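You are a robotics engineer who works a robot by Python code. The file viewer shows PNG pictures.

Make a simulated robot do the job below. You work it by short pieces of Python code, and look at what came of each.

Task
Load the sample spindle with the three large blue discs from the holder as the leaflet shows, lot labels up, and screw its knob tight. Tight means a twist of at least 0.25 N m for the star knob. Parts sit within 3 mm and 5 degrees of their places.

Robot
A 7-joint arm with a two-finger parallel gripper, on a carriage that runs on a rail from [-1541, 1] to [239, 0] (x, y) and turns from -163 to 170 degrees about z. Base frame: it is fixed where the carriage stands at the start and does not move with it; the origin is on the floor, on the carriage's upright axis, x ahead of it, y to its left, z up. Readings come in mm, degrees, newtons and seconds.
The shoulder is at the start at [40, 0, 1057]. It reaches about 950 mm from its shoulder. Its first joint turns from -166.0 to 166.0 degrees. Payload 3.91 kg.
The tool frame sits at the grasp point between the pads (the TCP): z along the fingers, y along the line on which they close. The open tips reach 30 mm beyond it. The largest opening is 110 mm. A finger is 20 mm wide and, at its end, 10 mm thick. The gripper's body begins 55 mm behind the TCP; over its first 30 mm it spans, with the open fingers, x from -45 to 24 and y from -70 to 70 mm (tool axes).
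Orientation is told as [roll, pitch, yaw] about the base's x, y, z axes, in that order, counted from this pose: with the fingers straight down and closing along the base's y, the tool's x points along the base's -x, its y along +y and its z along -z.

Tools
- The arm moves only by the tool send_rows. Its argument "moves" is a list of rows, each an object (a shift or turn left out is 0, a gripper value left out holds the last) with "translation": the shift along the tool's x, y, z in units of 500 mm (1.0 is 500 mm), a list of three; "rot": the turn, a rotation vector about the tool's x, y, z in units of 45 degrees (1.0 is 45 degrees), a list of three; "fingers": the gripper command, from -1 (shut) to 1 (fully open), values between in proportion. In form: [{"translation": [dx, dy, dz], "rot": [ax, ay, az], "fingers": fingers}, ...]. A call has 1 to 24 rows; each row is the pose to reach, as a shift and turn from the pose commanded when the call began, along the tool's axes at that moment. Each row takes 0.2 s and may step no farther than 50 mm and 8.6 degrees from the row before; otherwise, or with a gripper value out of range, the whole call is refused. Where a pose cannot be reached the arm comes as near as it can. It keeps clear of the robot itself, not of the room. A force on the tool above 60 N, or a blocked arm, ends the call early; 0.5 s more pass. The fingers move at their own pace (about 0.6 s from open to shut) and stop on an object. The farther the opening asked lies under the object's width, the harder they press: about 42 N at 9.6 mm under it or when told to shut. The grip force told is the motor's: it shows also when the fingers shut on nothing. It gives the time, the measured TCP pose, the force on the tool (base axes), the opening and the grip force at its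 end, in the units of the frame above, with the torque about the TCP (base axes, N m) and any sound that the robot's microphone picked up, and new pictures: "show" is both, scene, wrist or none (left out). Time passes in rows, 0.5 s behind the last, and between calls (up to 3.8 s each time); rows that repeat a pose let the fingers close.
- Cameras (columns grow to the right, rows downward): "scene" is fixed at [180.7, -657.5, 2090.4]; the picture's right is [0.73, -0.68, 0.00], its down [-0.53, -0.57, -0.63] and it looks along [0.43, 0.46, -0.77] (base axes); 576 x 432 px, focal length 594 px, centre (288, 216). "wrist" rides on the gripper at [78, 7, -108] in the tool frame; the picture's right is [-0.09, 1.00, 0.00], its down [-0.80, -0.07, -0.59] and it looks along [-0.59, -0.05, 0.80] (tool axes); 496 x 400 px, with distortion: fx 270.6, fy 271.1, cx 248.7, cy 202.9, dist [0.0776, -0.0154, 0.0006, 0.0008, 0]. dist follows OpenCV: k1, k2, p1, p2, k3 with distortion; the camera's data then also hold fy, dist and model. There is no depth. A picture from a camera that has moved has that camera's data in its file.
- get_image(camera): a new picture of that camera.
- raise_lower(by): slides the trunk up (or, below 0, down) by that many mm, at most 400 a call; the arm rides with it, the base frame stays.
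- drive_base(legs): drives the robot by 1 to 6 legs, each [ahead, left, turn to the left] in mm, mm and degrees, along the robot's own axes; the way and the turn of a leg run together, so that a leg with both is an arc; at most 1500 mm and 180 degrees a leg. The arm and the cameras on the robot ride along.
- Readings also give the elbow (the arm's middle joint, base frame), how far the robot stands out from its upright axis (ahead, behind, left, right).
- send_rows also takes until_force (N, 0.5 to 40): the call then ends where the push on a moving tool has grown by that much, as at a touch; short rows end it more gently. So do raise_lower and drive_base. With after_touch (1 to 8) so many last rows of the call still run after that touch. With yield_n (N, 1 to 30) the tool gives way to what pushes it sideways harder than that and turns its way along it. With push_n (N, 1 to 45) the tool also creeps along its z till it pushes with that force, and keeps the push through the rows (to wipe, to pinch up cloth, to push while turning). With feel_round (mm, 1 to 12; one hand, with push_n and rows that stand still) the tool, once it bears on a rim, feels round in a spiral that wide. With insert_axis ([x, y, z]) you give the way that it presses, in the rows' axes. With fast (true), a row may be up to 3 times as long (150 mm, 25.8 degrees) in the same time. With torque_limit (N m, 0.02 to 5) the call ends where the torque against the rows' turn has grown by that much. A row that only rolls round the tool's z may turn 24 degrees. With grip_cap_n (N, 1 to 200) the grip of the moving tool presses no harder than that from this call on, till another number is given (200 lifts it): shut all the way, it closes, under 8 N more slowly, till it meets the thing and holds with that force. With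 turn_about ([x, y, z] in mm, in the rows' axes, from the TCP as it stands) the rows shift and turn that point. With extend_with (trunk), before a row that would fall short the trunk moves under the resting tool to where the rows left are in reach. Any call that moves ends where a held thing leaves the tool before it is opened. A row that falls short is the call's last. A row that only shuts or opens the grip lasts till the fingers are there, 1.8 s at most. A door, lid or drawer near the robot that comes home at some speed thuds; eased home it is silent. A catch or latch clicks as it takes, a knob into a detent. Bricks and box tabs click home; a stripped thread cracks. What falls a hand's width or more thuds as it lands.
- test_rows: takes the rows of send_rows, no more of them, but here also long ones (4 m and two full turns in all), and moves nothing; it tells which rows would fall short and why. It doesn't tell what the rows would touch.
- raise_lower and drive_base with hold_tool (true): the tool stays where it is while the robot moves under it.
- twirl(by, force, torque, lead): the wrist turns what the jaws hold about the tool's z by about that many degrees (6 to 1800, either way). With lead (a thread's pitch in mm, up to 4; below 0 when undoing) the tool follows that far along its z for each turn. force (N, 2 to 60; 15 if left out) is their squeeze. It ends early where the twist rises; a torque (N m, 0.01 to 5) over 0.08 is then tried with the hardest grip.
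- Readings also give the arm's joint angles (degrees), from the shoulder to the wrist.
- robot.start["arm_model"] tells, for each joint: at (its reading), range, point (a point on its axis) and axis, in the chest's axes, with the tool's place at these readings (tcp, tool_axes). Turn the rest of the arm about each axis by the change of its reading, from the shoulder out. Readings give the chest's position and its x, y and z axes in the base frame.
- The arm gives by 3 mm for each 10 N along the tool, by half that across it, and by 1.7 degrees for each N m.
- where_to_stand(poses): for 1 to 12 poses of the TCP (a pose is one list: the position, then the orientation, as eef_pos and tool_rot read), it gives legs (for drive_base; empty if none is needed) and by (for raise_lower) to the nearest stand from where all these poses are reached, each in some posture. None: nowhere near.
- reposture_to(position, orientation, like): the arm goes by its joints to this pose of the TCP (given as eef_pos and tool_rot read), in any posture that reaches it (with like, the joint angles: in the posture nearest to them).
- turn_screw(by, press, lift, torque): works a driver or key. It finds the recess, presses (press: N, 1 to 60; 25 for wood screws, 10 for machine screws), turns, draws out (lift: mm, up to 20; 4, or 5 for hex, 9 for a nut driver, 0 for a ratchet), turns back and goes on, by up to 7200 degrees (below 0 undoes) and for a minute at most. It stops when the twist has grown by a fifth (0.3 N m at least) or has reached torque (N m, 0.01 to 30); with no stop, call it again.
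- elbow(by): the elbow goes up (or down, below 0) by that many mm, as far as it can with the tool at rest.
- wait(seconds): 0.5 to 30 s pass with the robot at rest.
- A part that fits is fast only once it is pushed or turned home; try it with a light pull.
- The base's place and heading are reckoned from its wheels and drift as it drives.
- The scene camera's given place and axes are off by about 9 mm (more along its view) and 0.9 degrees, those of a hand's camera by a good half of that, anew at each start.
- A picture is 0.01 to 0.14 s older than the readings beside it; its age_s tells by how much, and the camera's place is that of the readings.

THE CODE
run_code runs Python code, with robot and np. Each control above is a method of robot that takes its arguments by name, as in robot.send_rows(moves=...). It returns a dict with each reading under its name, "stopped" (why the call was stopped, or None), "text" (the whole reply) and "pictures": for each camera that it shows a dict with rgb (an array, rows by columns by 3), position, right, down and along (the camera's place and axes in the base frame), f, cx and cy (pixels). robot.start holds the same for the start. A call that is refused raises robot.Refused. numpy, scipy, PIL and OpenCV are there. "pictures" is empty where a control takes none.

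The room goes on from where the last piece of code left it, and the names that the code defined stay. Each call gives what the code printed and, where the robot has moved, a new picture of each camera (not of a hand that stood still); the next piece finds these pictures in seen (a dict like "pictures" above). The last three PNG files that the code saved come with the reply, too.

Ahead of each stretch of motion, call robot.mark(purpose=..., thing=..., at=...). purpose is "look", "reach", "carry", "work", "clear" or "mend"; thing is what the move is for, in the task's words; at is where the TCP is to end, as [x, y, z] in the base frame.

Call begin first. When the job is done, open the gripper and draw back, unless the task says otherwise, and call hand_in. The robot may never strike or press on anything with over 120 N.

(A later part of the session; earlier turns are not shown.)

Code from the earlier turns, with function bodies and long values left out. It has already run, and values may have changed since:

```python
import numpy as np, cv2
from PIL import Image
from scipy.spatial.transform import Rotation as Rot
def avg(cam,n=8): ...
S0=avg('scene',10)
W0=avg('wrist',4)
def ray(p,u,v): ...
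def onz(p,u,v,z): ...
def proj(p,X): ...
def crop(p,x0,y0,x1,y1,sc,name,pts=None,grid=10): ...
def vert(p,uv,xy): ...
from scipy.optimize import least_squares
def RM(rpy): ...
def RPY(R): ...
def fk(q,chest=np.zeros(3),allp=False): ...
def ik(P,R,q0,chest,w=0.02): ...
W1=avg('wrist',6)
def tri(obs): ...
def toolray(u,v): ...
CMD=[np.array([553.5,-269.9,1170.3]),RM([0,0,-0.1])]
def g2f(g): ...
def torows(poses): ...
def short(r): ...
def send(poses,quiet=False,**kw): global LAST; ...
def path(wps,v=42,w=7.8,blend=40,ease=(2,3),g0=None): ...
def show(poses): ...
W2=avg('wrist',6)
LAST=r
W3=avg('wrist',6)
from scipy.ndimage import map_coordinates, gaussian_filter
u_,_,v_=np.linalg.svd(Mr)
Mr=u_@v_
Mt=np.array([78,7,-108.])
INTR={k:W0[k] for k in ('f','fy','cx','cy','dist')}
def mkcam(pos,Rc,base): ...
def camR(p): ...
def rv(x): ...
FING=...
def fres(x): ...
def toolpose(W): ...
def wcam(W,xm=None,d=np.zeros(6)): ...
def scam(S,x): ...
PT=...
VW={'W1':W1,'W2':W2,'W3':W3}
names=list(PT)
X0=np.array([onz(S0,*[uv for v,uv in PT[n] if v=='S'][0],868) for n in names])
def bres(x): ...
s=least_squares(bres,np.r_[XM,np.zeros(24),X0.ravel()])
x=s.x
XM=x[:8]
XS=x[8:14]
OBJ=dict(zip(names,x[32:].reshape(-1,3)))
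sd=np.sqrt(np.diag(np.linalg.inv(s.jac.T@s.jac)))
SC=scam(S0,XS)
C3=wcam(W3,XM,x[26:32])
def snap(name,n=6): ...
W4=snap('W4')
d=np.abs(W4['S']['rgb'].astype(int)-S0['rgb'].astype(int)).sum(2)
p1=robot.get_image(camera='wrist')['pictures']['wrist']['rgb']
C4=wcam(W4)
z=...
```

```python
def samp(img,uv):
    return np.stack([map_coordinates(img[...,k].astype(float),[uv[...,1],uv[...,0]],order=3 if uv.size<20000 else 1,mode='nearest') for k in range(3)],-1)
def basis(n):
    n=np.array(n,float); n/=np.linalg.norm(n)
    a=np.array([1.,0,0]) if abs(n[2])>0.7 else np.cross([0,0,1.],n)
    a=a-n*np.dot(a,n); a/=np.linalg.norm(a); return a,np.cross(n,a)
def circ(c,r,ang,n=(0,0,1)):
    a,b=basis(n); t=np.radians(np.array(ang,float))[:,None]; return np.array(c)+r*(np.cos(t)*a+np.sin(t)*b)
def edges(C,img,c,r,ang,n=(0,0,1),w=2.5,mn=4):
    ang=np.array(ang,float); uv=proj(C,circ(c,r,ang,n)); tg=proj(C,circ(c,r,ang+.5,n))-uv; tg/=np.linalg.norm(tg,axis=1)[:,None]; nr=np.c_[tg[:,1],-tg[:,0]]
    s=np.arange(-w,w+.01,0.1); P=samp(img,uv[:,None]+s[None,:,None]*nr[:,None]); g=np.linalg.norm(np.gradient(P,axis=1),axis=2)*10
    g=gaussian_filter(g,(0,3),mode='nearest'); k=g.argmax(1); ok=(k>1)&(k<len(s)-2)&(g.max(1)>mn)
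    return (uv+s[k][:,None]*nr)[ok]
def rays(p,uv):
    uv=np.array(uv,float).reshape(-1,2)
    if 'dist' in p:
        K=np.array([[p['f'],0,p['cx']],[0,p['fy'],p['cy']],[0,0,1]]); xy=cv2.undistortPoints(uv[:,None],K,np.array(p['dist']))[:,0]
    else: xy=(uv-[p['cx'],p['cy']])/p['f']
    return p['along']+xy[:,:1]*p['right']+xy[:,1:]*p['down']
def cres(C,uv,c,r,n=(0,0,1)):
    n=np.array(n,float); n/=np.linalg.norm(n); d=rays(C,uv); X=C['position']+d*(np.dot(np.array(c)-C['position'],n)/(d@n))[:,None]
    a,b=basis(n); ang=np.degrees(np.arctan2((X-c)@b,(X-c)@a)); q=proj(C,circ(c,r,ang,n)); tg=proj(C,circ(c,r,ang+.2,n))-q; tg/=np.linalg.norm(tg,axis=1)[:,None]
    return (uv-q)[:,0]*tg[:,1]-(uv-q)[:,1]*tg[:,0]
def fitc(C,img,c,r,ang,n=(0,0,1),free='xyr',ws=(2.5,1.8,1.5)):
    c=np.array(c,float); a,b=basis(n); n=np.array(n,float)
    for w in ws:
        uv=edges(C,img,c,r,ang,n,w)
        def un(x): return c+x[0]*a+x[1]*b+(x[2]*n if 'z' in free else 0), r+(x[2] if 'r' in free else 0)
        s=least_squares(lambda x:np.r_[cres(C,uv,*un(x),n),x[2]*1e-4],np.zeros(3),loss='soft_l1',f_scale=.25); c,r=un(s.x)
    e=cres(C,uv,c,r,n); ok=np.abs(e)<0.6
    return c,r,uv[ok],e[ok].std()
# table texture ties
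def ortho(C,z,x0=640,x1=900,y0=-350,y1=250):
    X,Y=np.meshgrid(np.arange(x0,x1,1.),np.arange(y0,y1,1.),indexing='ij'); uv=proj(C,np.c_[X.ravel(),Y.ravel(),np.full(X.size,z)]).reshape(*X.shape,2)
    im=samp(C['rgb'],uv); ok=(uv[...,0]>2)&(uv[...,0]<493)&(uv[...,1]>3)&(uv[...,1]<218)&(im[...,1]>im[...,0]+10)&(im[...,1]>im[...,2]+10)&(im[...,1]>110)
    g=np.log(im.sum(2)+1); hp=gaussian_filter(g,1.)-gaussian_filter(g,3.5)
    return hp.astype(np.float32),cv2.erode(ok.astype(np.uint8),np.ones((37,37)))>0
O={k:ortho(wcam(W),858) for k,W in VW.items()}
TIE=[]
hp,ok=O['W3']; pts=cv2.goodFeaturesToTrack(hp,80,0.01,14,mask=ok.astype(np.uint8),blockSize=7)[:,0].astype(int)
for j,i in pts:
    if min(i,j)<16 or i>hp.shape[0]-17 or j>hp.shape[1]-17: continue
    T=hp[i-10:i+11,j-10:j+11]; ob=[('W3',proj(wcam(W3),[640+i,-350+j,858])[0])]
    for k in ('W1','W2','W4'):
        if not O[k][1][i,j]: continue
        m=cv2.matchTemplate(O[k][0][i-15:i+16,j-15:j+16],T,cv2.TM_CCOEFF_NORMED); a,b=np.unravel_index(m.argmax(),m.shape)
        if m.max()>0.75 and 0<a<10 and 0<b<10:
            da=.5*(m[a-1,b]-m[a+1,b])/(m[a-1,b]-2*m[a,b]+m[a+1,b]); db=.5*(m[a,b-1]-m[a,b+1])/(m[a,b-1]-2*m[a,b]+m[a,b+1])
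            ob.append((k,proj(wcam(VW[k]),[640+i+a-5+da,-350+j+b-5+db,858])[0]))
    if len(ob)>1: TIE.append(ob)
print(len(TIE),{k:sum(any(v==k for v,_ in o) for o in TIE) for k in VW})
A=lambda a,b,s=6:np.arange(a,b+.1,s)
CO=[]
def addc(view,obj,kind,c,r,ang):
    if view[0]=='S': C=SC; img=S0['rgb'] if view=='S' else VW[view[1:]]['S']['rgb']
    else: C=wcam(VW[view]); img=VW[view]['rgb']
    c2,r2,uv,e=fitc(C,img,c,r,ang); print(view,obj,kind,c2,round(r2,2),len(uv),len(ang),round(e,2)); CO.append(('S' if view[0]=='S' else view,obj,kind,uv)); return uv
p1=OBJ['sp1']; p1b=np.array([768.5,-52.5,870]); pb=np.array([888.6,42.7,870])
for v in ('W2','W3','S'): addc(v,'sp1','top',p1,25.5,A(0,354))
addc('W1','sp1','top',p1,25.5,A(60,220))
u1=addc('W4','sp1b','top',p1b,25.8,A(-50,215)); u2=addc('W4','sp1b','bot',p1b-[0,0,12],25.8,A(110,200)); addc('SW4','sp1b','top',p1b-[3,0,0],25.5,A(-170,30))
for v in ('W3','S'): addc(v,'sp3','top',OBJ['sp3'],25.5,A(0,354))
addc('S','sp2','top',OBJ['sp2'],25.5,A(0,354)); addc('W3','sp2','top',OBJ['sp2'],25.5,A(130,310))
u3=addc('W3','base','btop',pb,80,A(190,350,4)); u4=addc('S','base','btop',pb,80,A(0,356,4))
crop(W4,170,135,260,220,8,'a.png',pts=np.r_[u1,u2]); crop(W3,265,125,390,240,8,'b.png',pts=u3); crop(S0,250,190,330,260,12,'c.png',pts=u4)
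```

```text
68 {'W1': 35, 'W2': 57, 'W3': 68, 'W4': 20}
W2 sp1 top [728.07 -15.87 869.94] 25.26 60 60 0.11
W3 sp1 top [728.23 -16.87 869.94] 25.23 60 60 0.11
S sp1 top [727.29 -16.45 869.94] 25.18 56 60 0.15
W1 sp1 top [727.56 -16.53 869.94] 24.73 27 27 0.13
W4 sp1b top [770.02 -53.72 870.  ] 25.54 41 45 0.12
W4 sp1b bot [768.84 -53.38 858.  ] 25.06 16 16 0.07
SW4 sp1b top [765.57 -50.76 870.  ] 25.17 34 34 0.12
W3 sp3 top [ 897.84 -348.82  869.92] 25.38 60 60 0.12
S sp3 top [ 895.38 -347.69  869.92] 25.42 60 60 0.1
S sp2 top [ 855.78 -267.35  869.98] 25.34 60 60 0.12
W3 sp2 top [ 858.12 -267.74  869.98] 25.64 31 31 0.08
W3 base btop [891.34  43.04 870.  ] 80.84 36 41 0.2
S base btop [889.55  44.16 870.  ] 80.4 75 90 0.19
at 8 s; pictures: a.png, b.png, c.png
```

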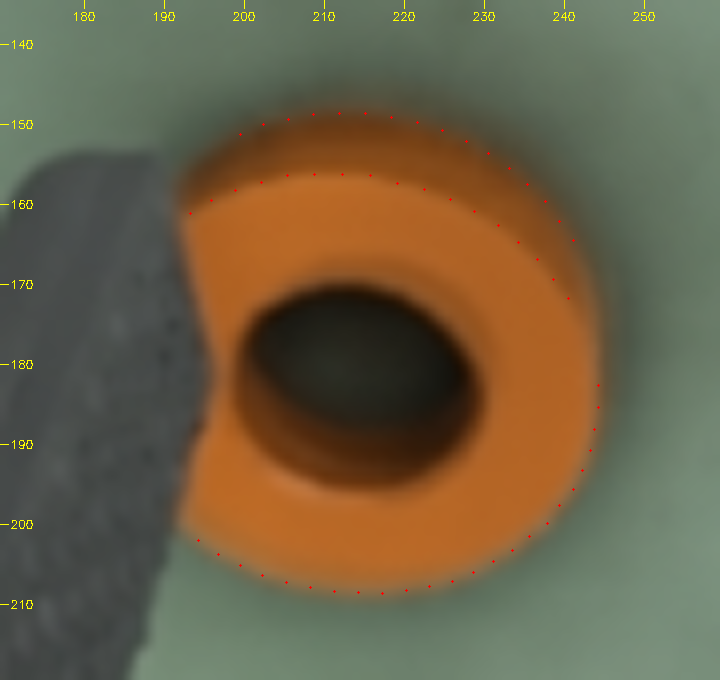

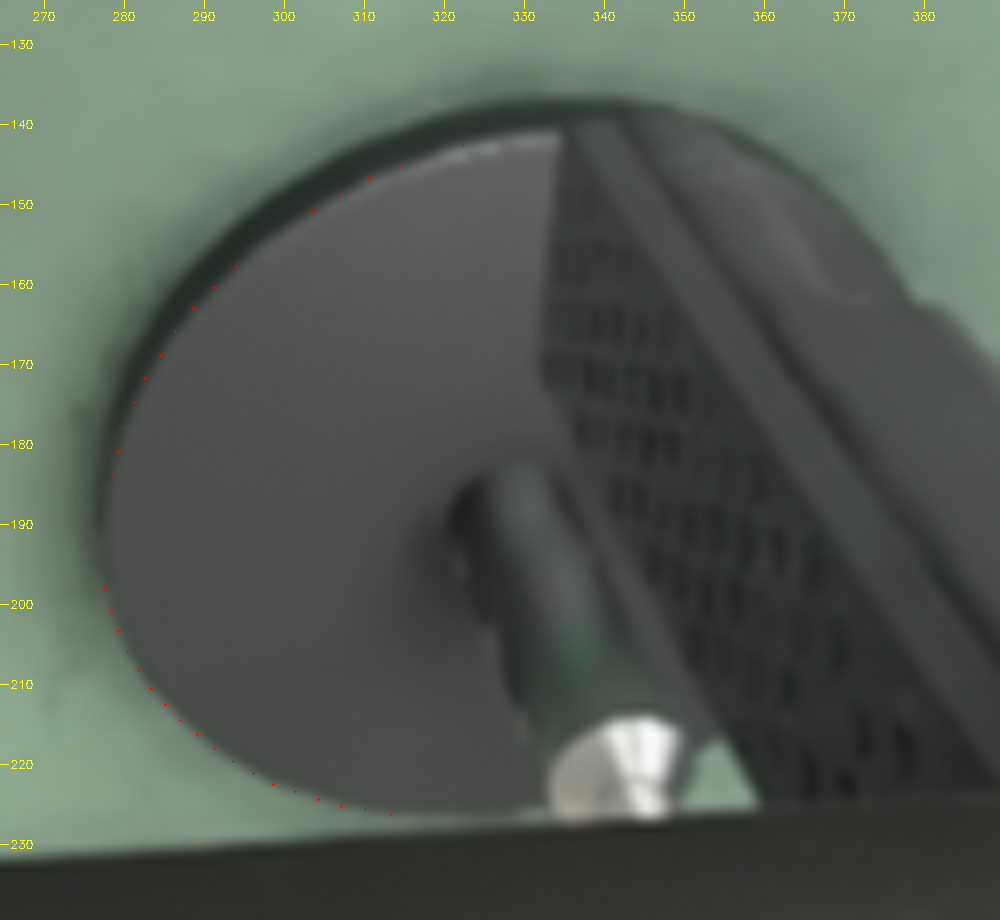

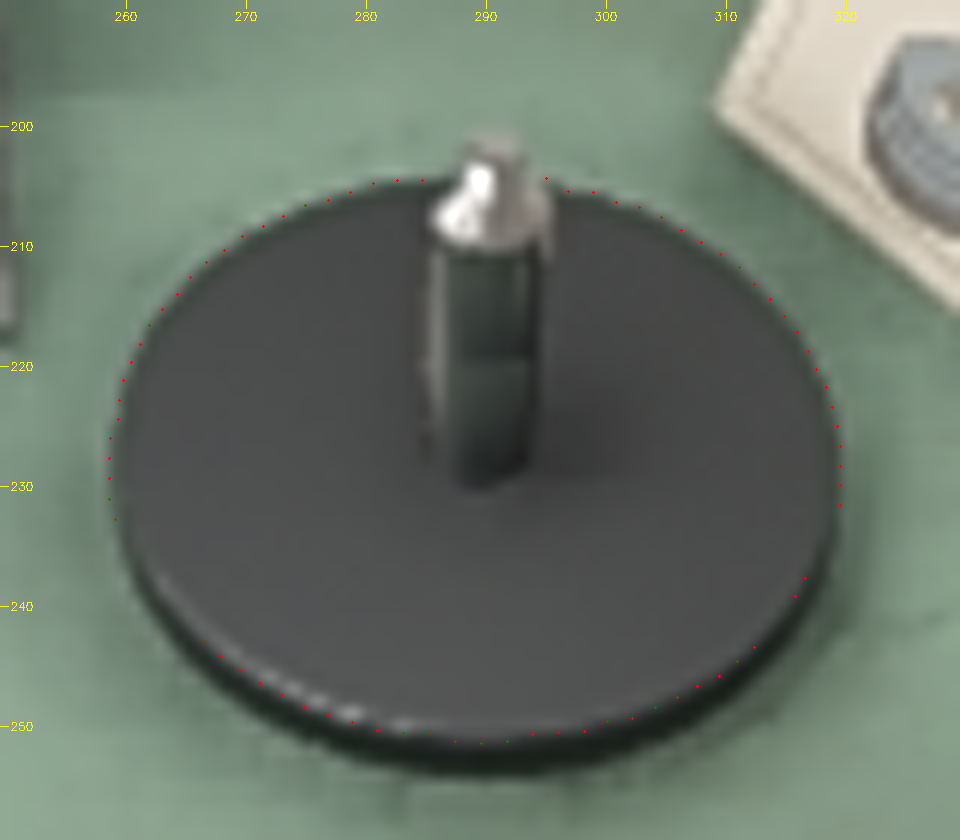

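```python
PAR={'xm':XM.copy(),'xs':XS.copy(),'zt':np.array([858.]),'hs':np.array([12.]),'rs':np.array([25.]),'hb':np.array([12.]),'rb':np.array([80.]),
     'sp1':OBJ['sp1'][:2].copy(),'sp1b':np.array([768,-53.]),'sp2':OBJ['sp2'][:2].copy(),'sp3':OBJ['sp3'][:2].copy(),'base':np.array([889,43.]),'col':OBJ['col'].copy(),'knob':OBJ['knob'].copy(),'hFL':OBJ['hFL'].copy(),'hFR':OBJ['hFR'].copy()}
FING+= [(71.7,-1,1,(189.5,153.3)),(71.7,-1,-1,(196.5,181.3))]
EXTRA=[]
def cams(P):
    C={k:wcam(W,P['xm'],P['d'+k]) for k,W in VW.items() if 'd'+k in P}; C['S']=scam(S0,P['xs']); return C
def geom(P,obj,kind):
    zt=P['zt'][0]
    z,r={'top':(zt+P['hs'][0],P['rs'][0]),'bot':(zt,P['rs'][0]),'btop':(zt+P['hb'][0],P['rb'][0])}[kind]
    return np.r_[P[obj][:2],z],r
def allres(P):
    C=cams(P); o=[fres(P['xm']),P['xs'][:3]/8,P['xs'][3:]/0.9]
    for k in VW:
        if 'd'+k in P: o+= [P['d'+k][:3]/(1.2 if k in('W1','W2') else 0.7),P['d'+k][3:]/0.12]
    for v,obj,kind,uv in CO: o.append(cres(C[v],uv,*geom(P,obj,kind))/(0.12*np.sqrt(len(uv)/3)))
    byv={}
    for i,ob in enumerate(TIE):
        for v,uv in ob: byv.setdefault(v,[]).append((i,uv))
    Xs={}; Sx=np.zeros((len(TIE),3)); N=np.zeros(len(TIE))
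    for v,l in byv.items():
        ii=np.array([a for a,_ in l]); d=rays(C[v],[b for _,b in l]); X=C[v]['position']+d*((P['zt'][0]-C[v]['position'][2])/d[:,2])[:,None]; Xs[v]=(ii,X); Sx[ii]+=X; N[ii]+=1
    for v,(ii,X) in Xs.items(): o.append(((X-Sx[ii]/N[ii,None])[:,:2]/0.5).ravel())
    for n in ('col','knob','hFL','hFR'):
        for v,uv in PT[n]: o.append((proj(C[v],P[n])[0]-uv)/(0.4 if n=='col' else 0.8))
    o.append([(P['hFL'][2]-P['hFR'][2])/.5])
    for f in EXTRA: o.append(f(P,C))
    return np.concatenate(o)
def solve(views=None):
    global XM,XS,SC,CAM
    for k in (views or []): PAR.setdefault('d'+k,np.zeros(6))
    ks=list(PAR); sz=np.cumsum([0]+[len(PAR[k]) for k in ks]); un=lambda x:{k:x[sz[i]:sz[i+1]] for i,k in enumerate(ks)}
    s=least_squares(lambda x:allres(un(x)),np.concatenate([PAR[k] for k in ks]),loss='soft_l1',f_scale=1.5,x_scale='jac',diff_step=None)
    PAR.update({k:v.copy() for k,v in un(s.x).items()}); sd=un(np.sqrt(np.diag(np.linalg.pinv(s.jac.T@s.jac))))
    for k in ks: print(k,PAR[k],'+-',sd[k])
    print('cost',s.cost,len(s.fun)); XM,XS=PAR['xm'],PAR['xs']; CAM=cams(PAR); SC=CAM['S']
solve(['W1','W2','W3','W4'])
b=PAR['base']
print('tip',vert(SC,(290.8,201.8),b),'shoulder',vert(SC,(290.5,206.6),b),vert(CAM['W3'],(341.5,221.3),b))
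```

```text
xm [-3.58 -3.53 -2.05  0.02  0.17  0.18 -0.66  0.03] +- [0.38 0.38 0.75 0.11 0.14 0.11 0.09 0.69]
xs [20.27 -0.35 -6.92 -0.45 -1.6   0.52] +- [5.7  5.49 4.92 0.21 0.23 0.16]
zt [859.66] +- [1.43]
hs [13.3] +- [0.21]
rs [25.] +- [0.1]
hb [15.71] +- [1.18]
rb [79.52] +- [0.4]
sp1 [726.92 -16.98] +- [0.72 0.58]
sp1b [767.51 -52.99] +- [0.82 0.54]
sp2 [ 855.34 -266.02] +- [1.17 0.95]
sp3 [ 894.83 -345.8 ] +- [1.37 1.22]
base [886.86  41.86] +- [1.41 0.88]
col [ 864.82 -159.76  878.08] +- [1.69 0.91 2.3 ]
knob [ 756.4  -412.04  879.18] +- [1.56 1.76 2.2 ]
hFL [722.4  233.45 860.27] +- [2.18 3.9  4.75]
hFR [839.84 143.37 860.27] +- [3.09 3.35 4.72]
dW1 [ 0.19  0.24  1.06  0.09 -0.07  0.02] +- [0.86 0.91 0.95 0.09 0.11 0.07]
dW2 [ 0.49 -0.64  0.03 -0.04  0.02 -0.01] +- [0.63 0.58 0.56 0.08 0.1  0.07]
dW3 [-0.21  0.16  0.17  0.01  0.02  0.02] +- [0.53 0.5  0.51 0.08 0.09 0.07]
dW4 [-0.1  -0.03 -0.49 -0.02  0.05 -0.07] +- [0.55 0.54 0.63 0.1  0.11 0.08]
cost 96.19788517792354 1057
tip [887.92  40.82 975.24] shoulder [887.76  40.97 956.98] [887.06  41.36 954.41]
at 8 s; pictures: none, as the robot has not moved
```

```python
RD=RM([0,0,0])
robot.mark(purpose="reach",thing="first orange spacer",at=[768,-52.5,893])
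ps=path([((768,-52.5,925),RD,None),((768,-52.5,893),RD,None)],v=24,blend=14,ease=(1,2))
ps+=[(ps[-1][0],RD,42)]
show(ps)
r=send(ps)
W5=snap('W5'); crop(W5,130,60,400,260,5,'a.png')
```

```text
[734. -22. 946.] [0. 0. 0.] None 10.2 0.0
[748. -35. 937.] [0. 0. 0.] None 20.4 0.0
[762. -47. 928.] [0. 0. 0.] None 20.1 0.0
[768. -52. 913.] [0. 0. 0.] None 17.2 0.0
[768. -52. 900.] [0. 0. 0.] None 13.5 0.0
[768. -52. 893.] [0. 0. 0.] None 6.8 0.0
[768. -52. 893.] [0. 0. 0.] 42 0.0 0.0
clock: 9.6 | eef_pos: [764.9, -53.1, 890.7] | tool_rot: [-0.2, -0.1, -0.2] | ft_force: [-0.1, -0.6, -0.1] | moment: [0.0, -0.01, 0.01] | finger_gap: 49.0 | grasp_force: 30.0 | joint angles: [12.5, 32.8, 8.1, 109.7, -7.4, 37.9, 0.2] | joints allow a turn about the tool's z of: [230.0, -220.0] | chest position: [241.6, -0.9, 1057.6]
   cmd [768.  -52.5 893. ] err [-3.1 -0.6 -2.3] [-0.2 -0.1 -0.2] stopped: None
W5 tool from cam [764.31 -52.61 892.15] [-0.22 -0.02 -0.22]
at 10 s; pictures: scene, wrist, a.png
```

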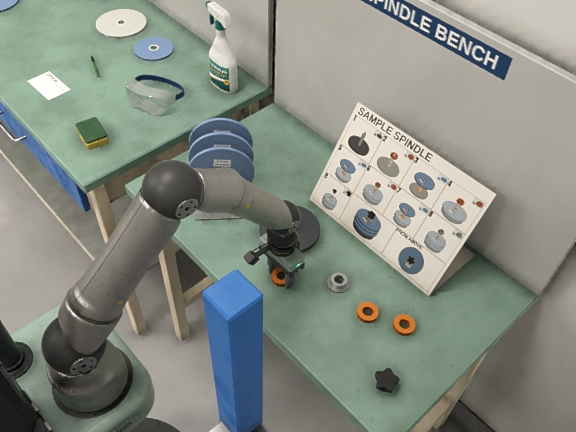

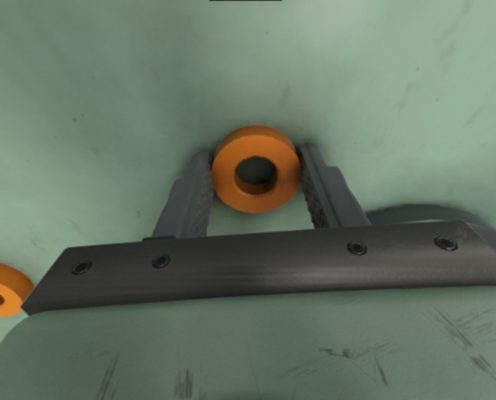

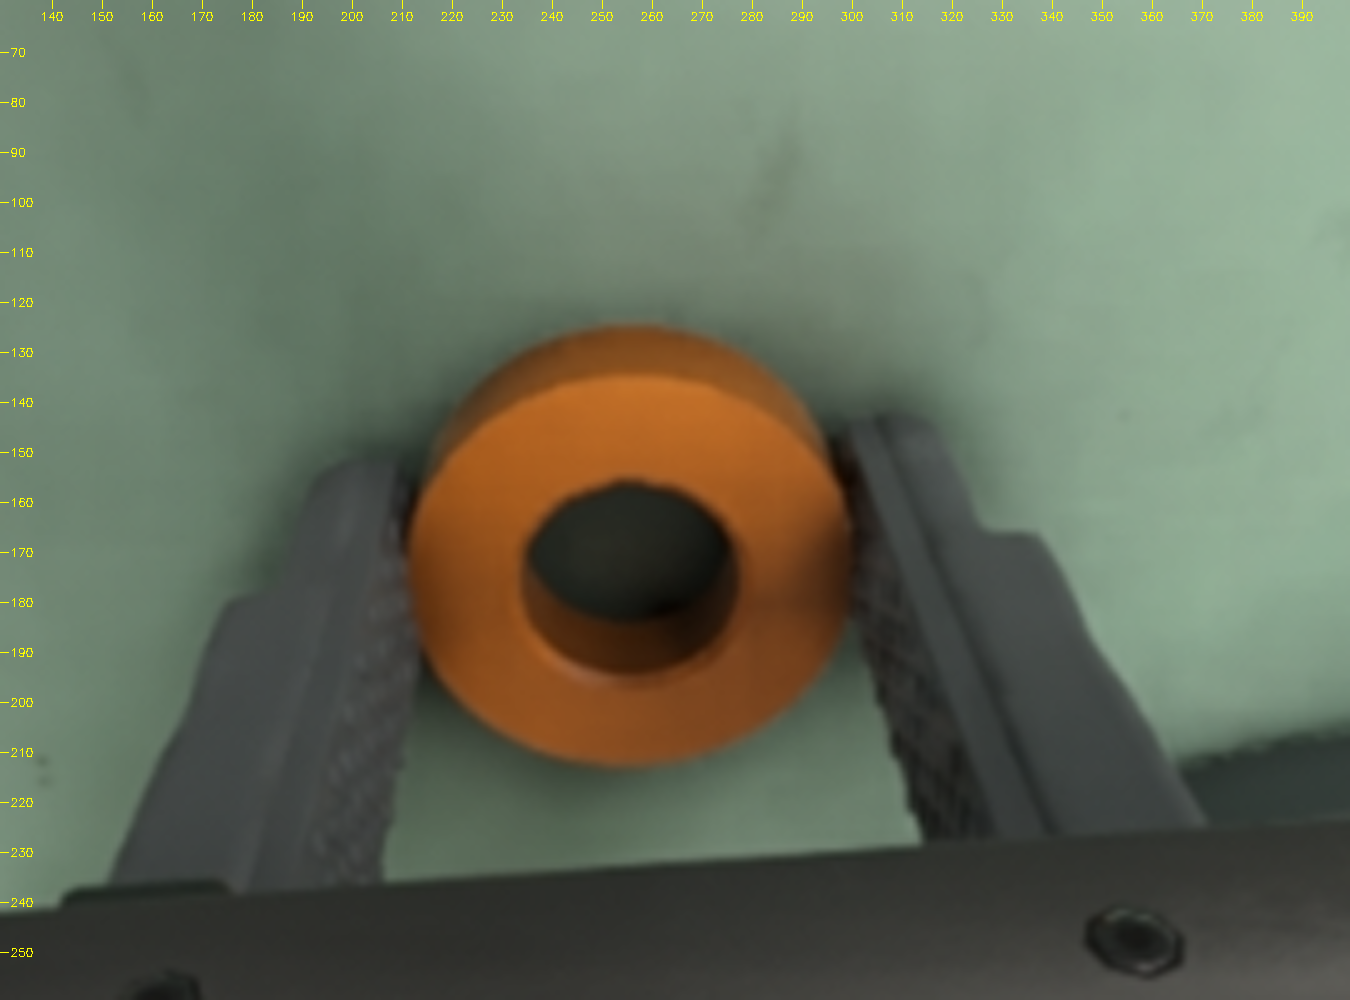

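```python
def tcam(W): return mkcam(Mt+XM[:3],rv(XM[3:6])@Mr,W)
def inhand(W,r=25,z=20,ang=None):
    c,r,uv,e=fitc(tcam(W),W['rgb'],[0,0,z],r,A(0,354) if ang is None else ang,free='xyz',ws=(5,3,2,1.5)); print('in hand',c,len(uv),round(e,2)); return c
h=inhand(W5)
robot.mark(purpose="carry",thing="first orange spacer",at=[888,42,925])
ps=path([((772,-49,975),RD,None),((830,-4,1030),RD,None),((888.5,42.3,1024),RD,None)],v=38,blend=35,ease=(2,3)); show(ps)
r=send(ps)
W6=snap('W6'); crop(W6,150,100,360,250,6,'a.png'); h=inhand(W6)
crop(W6['S'],240,150,340,265,9,'b.png')
```

```text
in hand [ 4.58  0.35 10.02] 30 0.32
[769. -52. 904.] [0. 0. 0.] None 11.1 0.0
[770. -51. 926.] [0. 0. 0.] None 22.1 0.0
[773. -48. 958.] [0. 0. 0.] None 32.1 0.0
[785. -39. 984.] [0. 0. 0.] None 30.1 0.0
[ 804.  -24. 1005.] [0. 0. 0.] None 32.2 0.0
[ 826.   -7. 1021.] [0. 0. 0.] None 31.9 0.0
[ 850.   12. 1027.] [0. 0. 0.] None 31.1 0.0
[ 869.   27. 1026.] [0. 0. 0.] None 24.6 0.0
[ 882.   37. 1025.] [0. 0. 0.] None 16.6 0.0
[ 888.   42. 1024.] [0. 0. 0.] None 8.3 0.0
clock: 12.1 | eef_pos: [886.3, 40.9, 1022.1] | tool_rot: [-0.2, -0.1, -0.2] | ft_force: [1.4, 0.2, 0.0] | moment: [0.01, 0.0, 0.02] | finger_gap: 49.0 | grasp_force: 25.8 | joint angles: [2.0, 37.9, 9.9, 75.9, -6.9, 66.8, 8.6] | joints allow a turn about the tool's z of: [200.0, -210.0] | chest position: [241.6, -0.9, 1057.6]
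   cmd [ 888.5   42.3 1024. ] err [-2.2 -1.4 -1.9] [-0.2 -0.1 -0.2] stopped: None
W6 tool from cam [ 887.05   40.66 1022.77] [-0.3 -0.1 -0.2]
in hand [ 4.66  0.38 10.18] 31 0.34
at 12 s; pictures: scene, wrist, a.png, b.png
```

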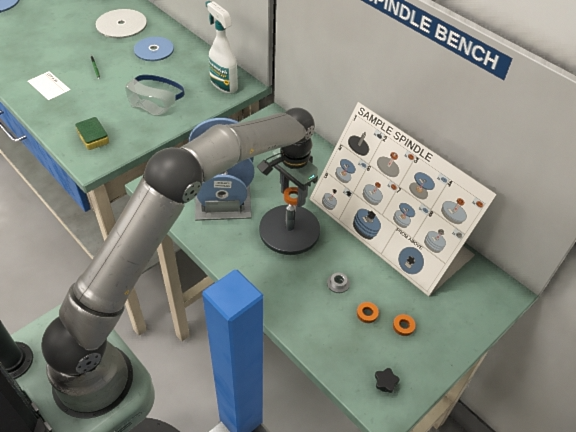

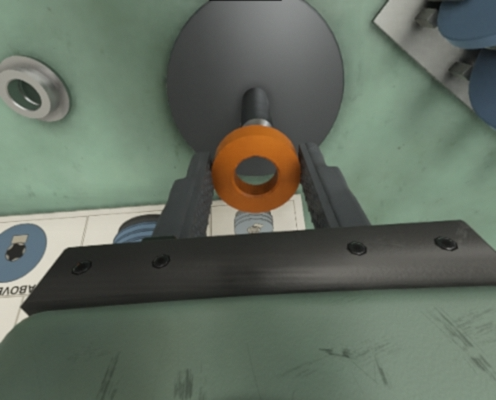

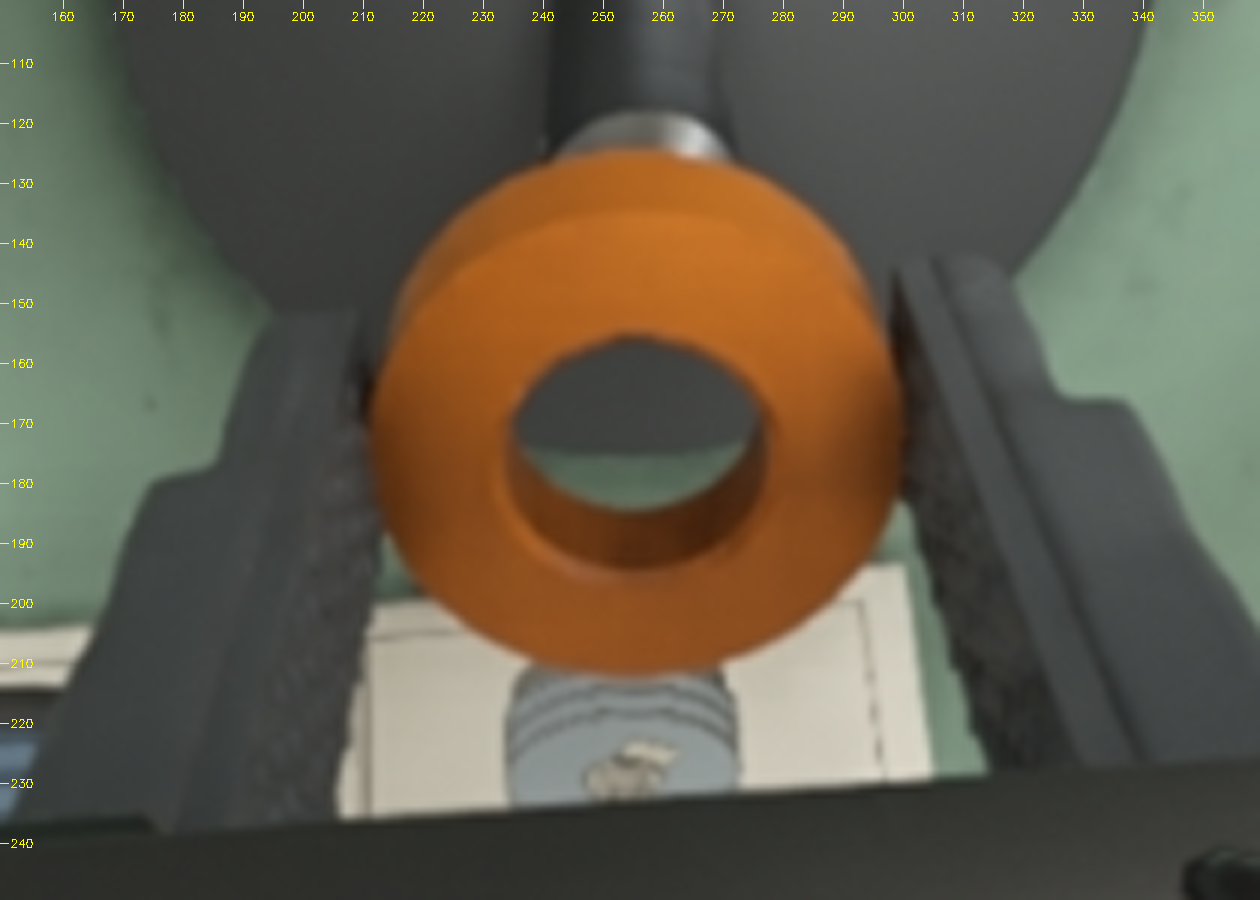

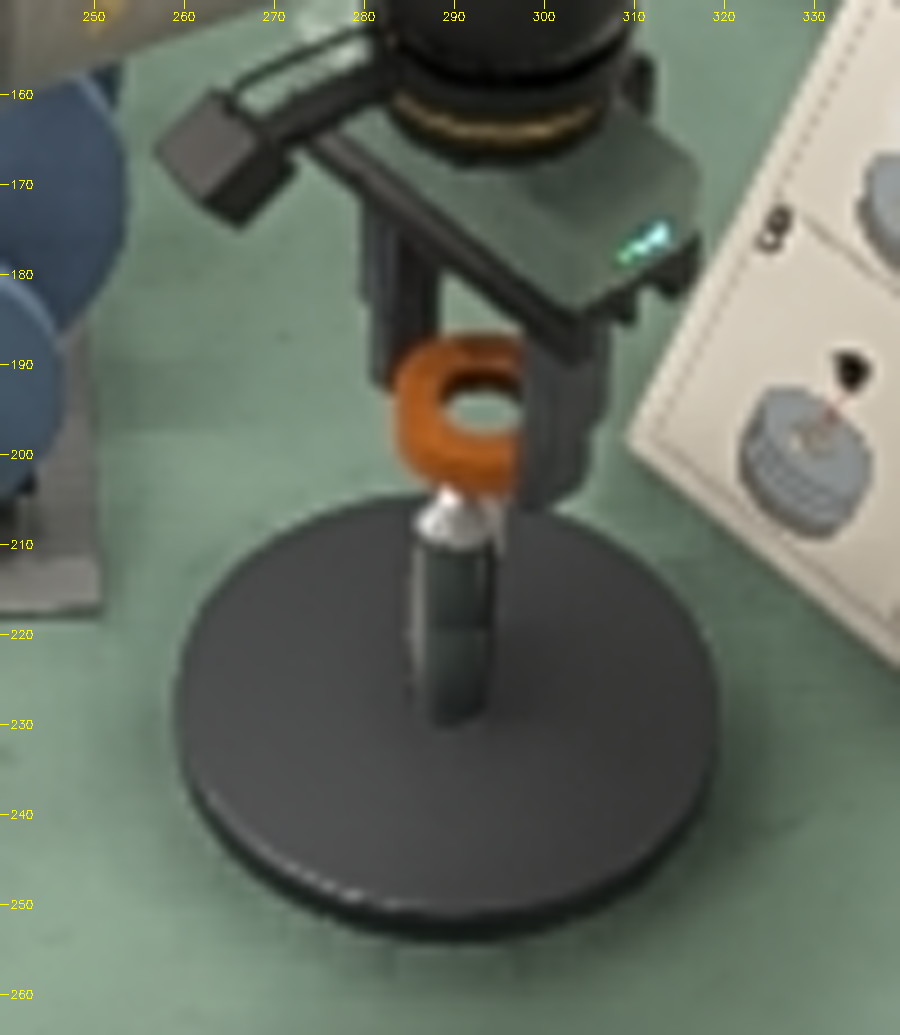

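```python
def seed(C,pts,c,r,n=(0,0,1)):
    s=least_squares(lambda x:cres(C,np.array(pts,float),x,r,n),np.array(c,float)); return s.x
def inhand(W,c0=(-2,0,20),r=25,ang=None):
    c,r,uv,e=fitc(tcam(W),W['rgb'],c0,r,A(0,354) if ang is None else ang,free='xyz',ws=(2.5,2,1.5)); print('in hand',c,len(uv),round(e,2)); return c,uv
c0=seed(tcam(W5),[(256,134.3),(256,212.8),(211.3,173),(300.3,172)],[0,0,20],25); print(c0)
h5,u5=inhand(W5,c0); h6,u6=inhand(W6,c0)
pb=np.r_[PAR['base'],875]
u=addc('W6','base','btop',pb,79.5,np.r_[A(52,130,3),A(-8,8,3),A(230,305,3)])
PT['hFR'].append(('W6',(372.5,20.5)))
crop(W6,130,0,400,240,5,'a.png',pts=np.r_[u,u6]); crop(W6,0,40,90,140,10,'b.png',grid=5); crop(W6,360,0,496,140,8,'c.png')
solve(['W6'])
P,R=toolpose(W6); P=P+PAR['dW6'][:3]; R=rv(PAR['dW6'][3:])@R
print('spacer world',P+R@h6,'tool',P)
```

```text
[-4.25  0.16 20.95]
in hand [-4.07  0.04 20.65] 55 0.18
in hand [-4.27  0.1  21.15] 50 0.15
W6 base btop [886.18  41.7  875.  ] 79.39 52 59 0.23
xm [-3.7  -3.49 -2.1   0.03  0.22  0.18 -0.66  0.03] +- [0.36 0.37 0.74 0.11 0.13 0.1  0.09 0.69]
xs [21.55  0.22 -7.45 -0.46 -1.55  0.53] +- [5.28 4.92 4.54 0.18 0.21 0.14]
zt [859.7] +- [1.27]
hs [13.3] +- [0.21]
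rs [24.97] +- [0.08]
hb [15.6] +- [0.95]
rb [79.42] +- [0.29]
sp1 [726.6  -17.08] +- [0.58 0.5 ]
sp1b [767.14 -53.04] +- [0.65 0.48]
sp2 [ 854.91 -265.9 ] +- [0.95 0.85]
sp3 [ 894.35 -345.6 ] +- [1.13 1.08]
base [886.35  41.72] +- [0.91 0.61]
col [ 864.36 -159.73  878.09] +- [1.54 0.84 2.19]
knob [ 756.05 -411.83  879.33] +- [1.47 1.67 2.11]
hFL [721.65 232.29 861.38] +- [1.45 2.14 2.44]
hFR [838.82 141.86 861.38] +- [1.04 1.33 2.38]
dW1 [ 0.22  0.33  1.02  0.09 -0.07  0.02] +- [0.85 0.87 0.93 0.09 0.11 0.07]
dW2 [ 0.46 -0.64 -0.12 -0.04  0.03 -0.01] +- [0.62 0.56 0.53 0.08 0.1  0.07]
dW3 [-0.22  0.17 -0.03 -0.    0.03  0.02] +- [0.5  0.46 0.47 0.08 0.09 0.07]
dW4 [-0.32 -0.11 -0.59 -0.03  0.06 -0.07] +- [0.49 0.48 0.57 0.1  0.11 0.08]
dW6 [ 0.22  0.03  0.35  0.01 -0.01  0.  ] +- [0.6  0.55 0.63 0.11 0.11 0.12]
cost 102.1124416060308 1117
spacer world [ 891.59   40.67 1001.98] tool [ 887.27   40.69 1023.12]
at 12 s; pictures: a.png, b.png, c.png
```

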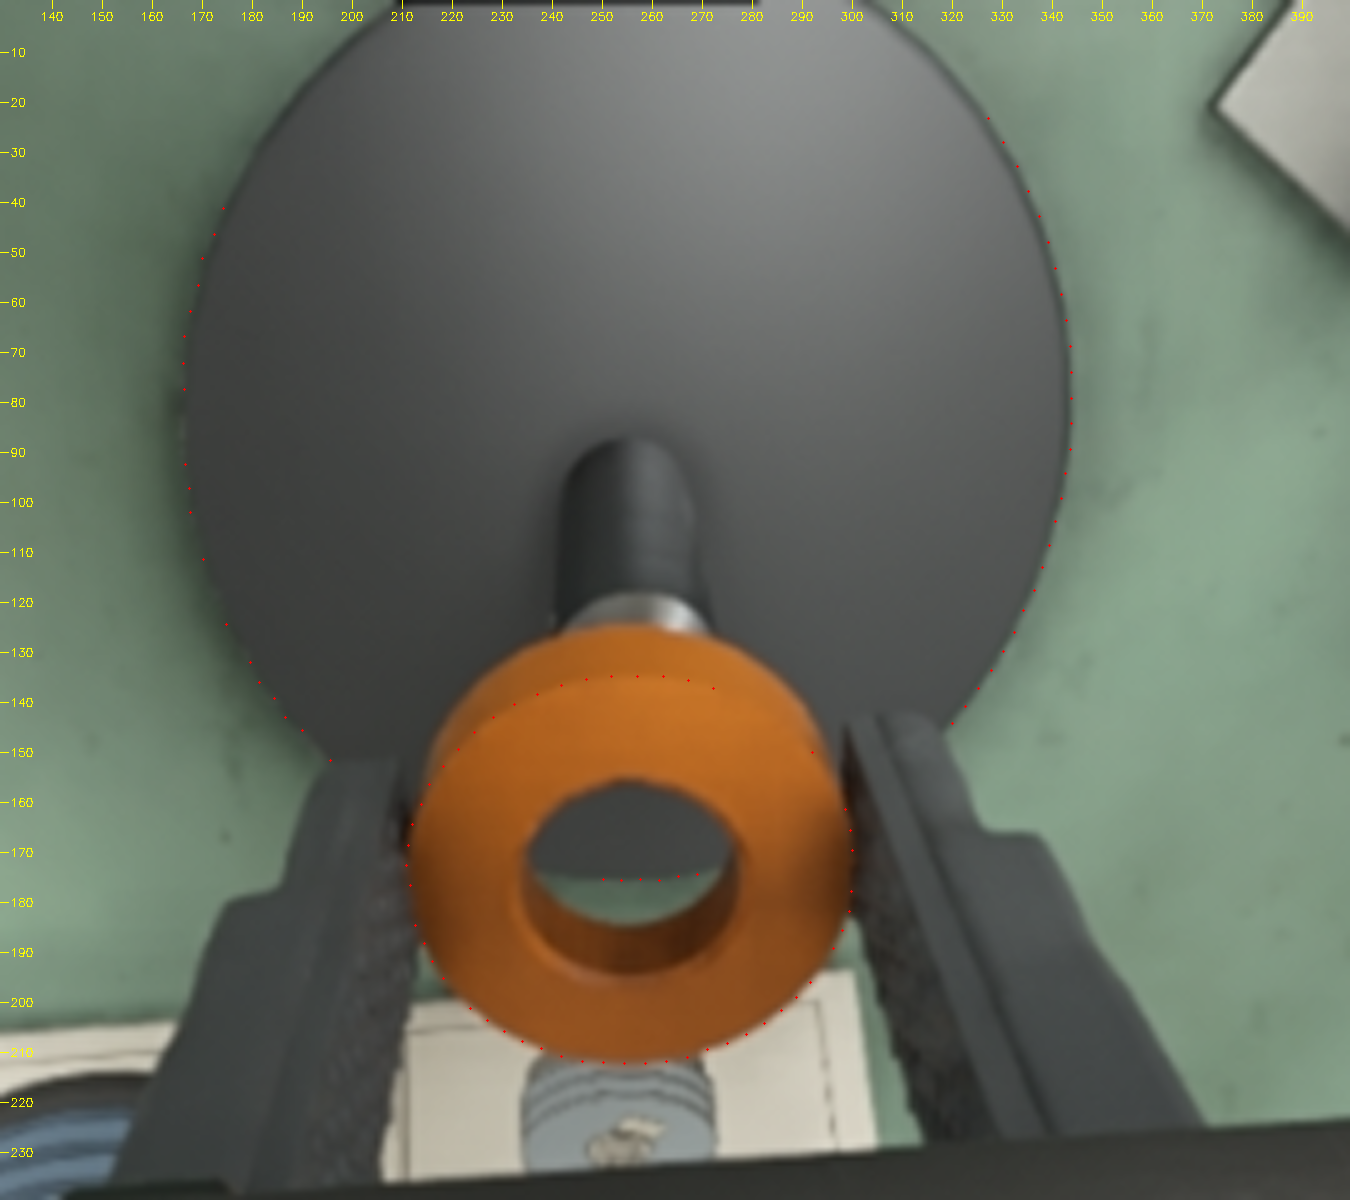

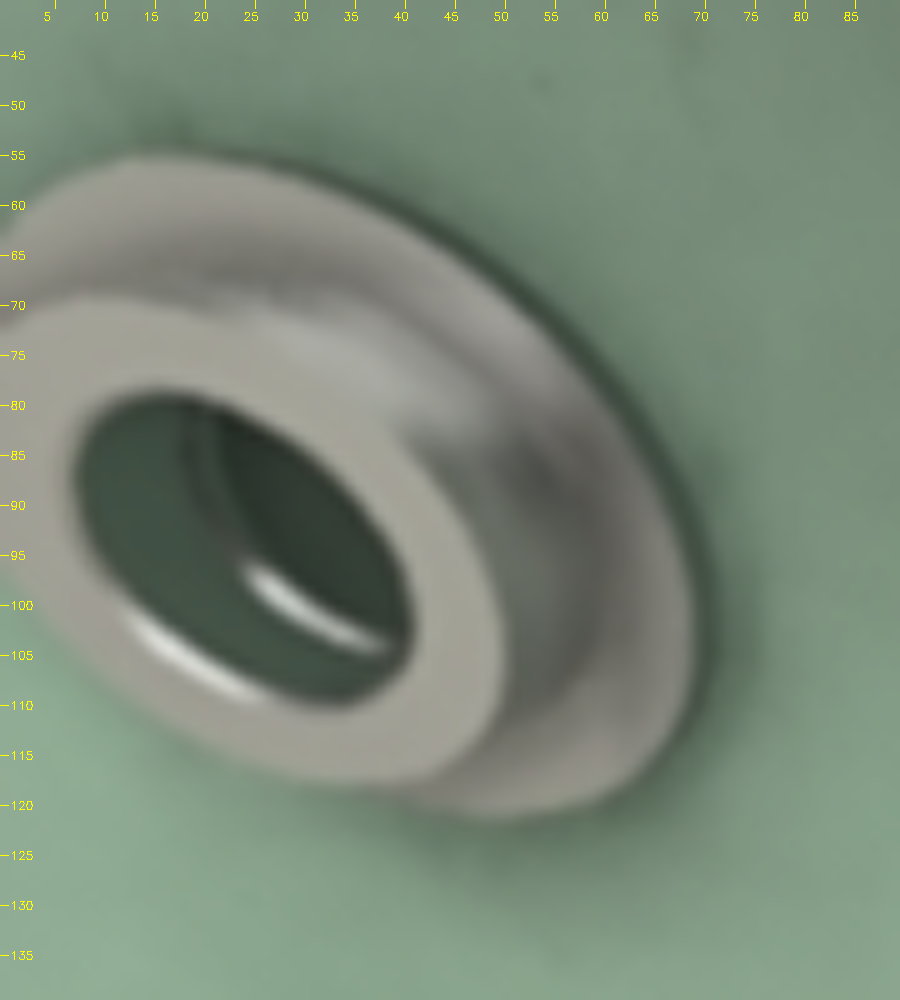

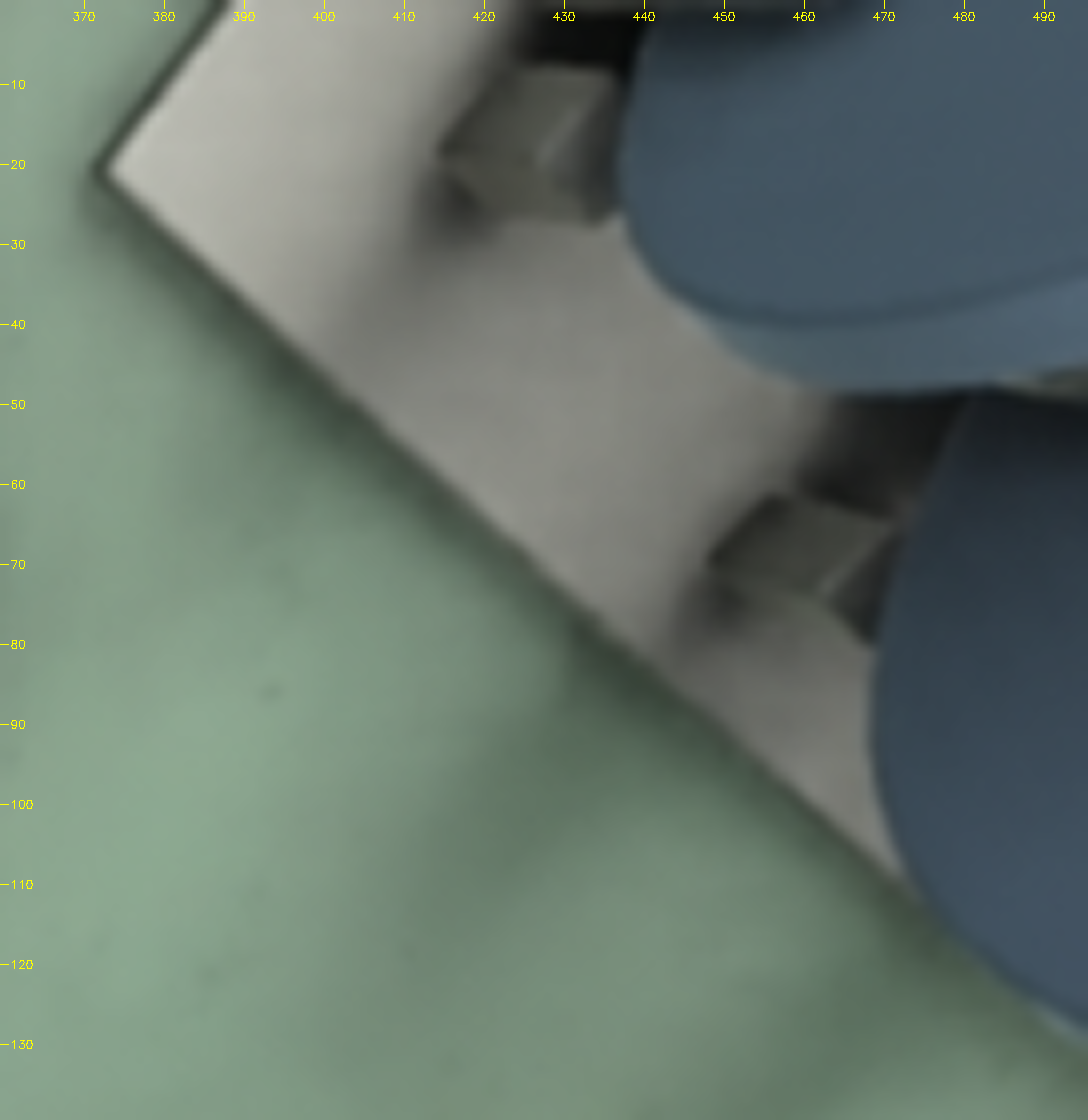

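```python
C=CAM['W6']; print(onz(C,255.5,87.2,875.3),onz(C,242,101,875.3),onz(C,268.3,99,875.3),onz(C,256,118.3,955))
tx,ty=CMD[0][0]-5.0,CMD[0][1]+0.8
ps=[(np.array([tx,ty,z]),RD,None) for z in (1017,1009,1001,993,985,975,965,955,945,937)]
r=send(ps,until_force=8)
W7=snap('W7'); crop(W7,150,60,360,250,6,'a.png'); h7,_=inhand(W7,h6)
crop(W7['S'],240,150,340,265,9,'b.png')
```

```text
[875.17  43.7  875.3 ] [885.71  30.43 875.3 ] [886.25  54.57 875.3 ] [874.89  42.95 955.  ]
clock: 16.0 | eef_pos: [881.3, 43.0, 935.3] | tool_rot: [-0.1, -0.1, -0.1] | ft_force: [0.3, 2.0, -0.4] | moment: [0.07, -0.06, 0.02] | finger_gap: 49.0 | grasp_force: 25.3 | joint angles: [2.8, 42.8, 10.8, 82.2, -9.0, 55.8, 10.3] | joints allow a turn about the tool's z of: [200.0, -210.0] | chest position: [241.7, -0.7, 1057.7]
   cmd [883.5  43.1 937. ] err [-2.2 -0.1 -1.7] [-0.1 -0.1 -0.1] stopped: None
W7 tool from cam [883.3  43.4 937.4] [-0.11 -0.07 -0.14]
in hand [-4.08  0.1  20.55] 39 0.22
at 16 s; pictures: scene, wrist, a.png, b.png
```

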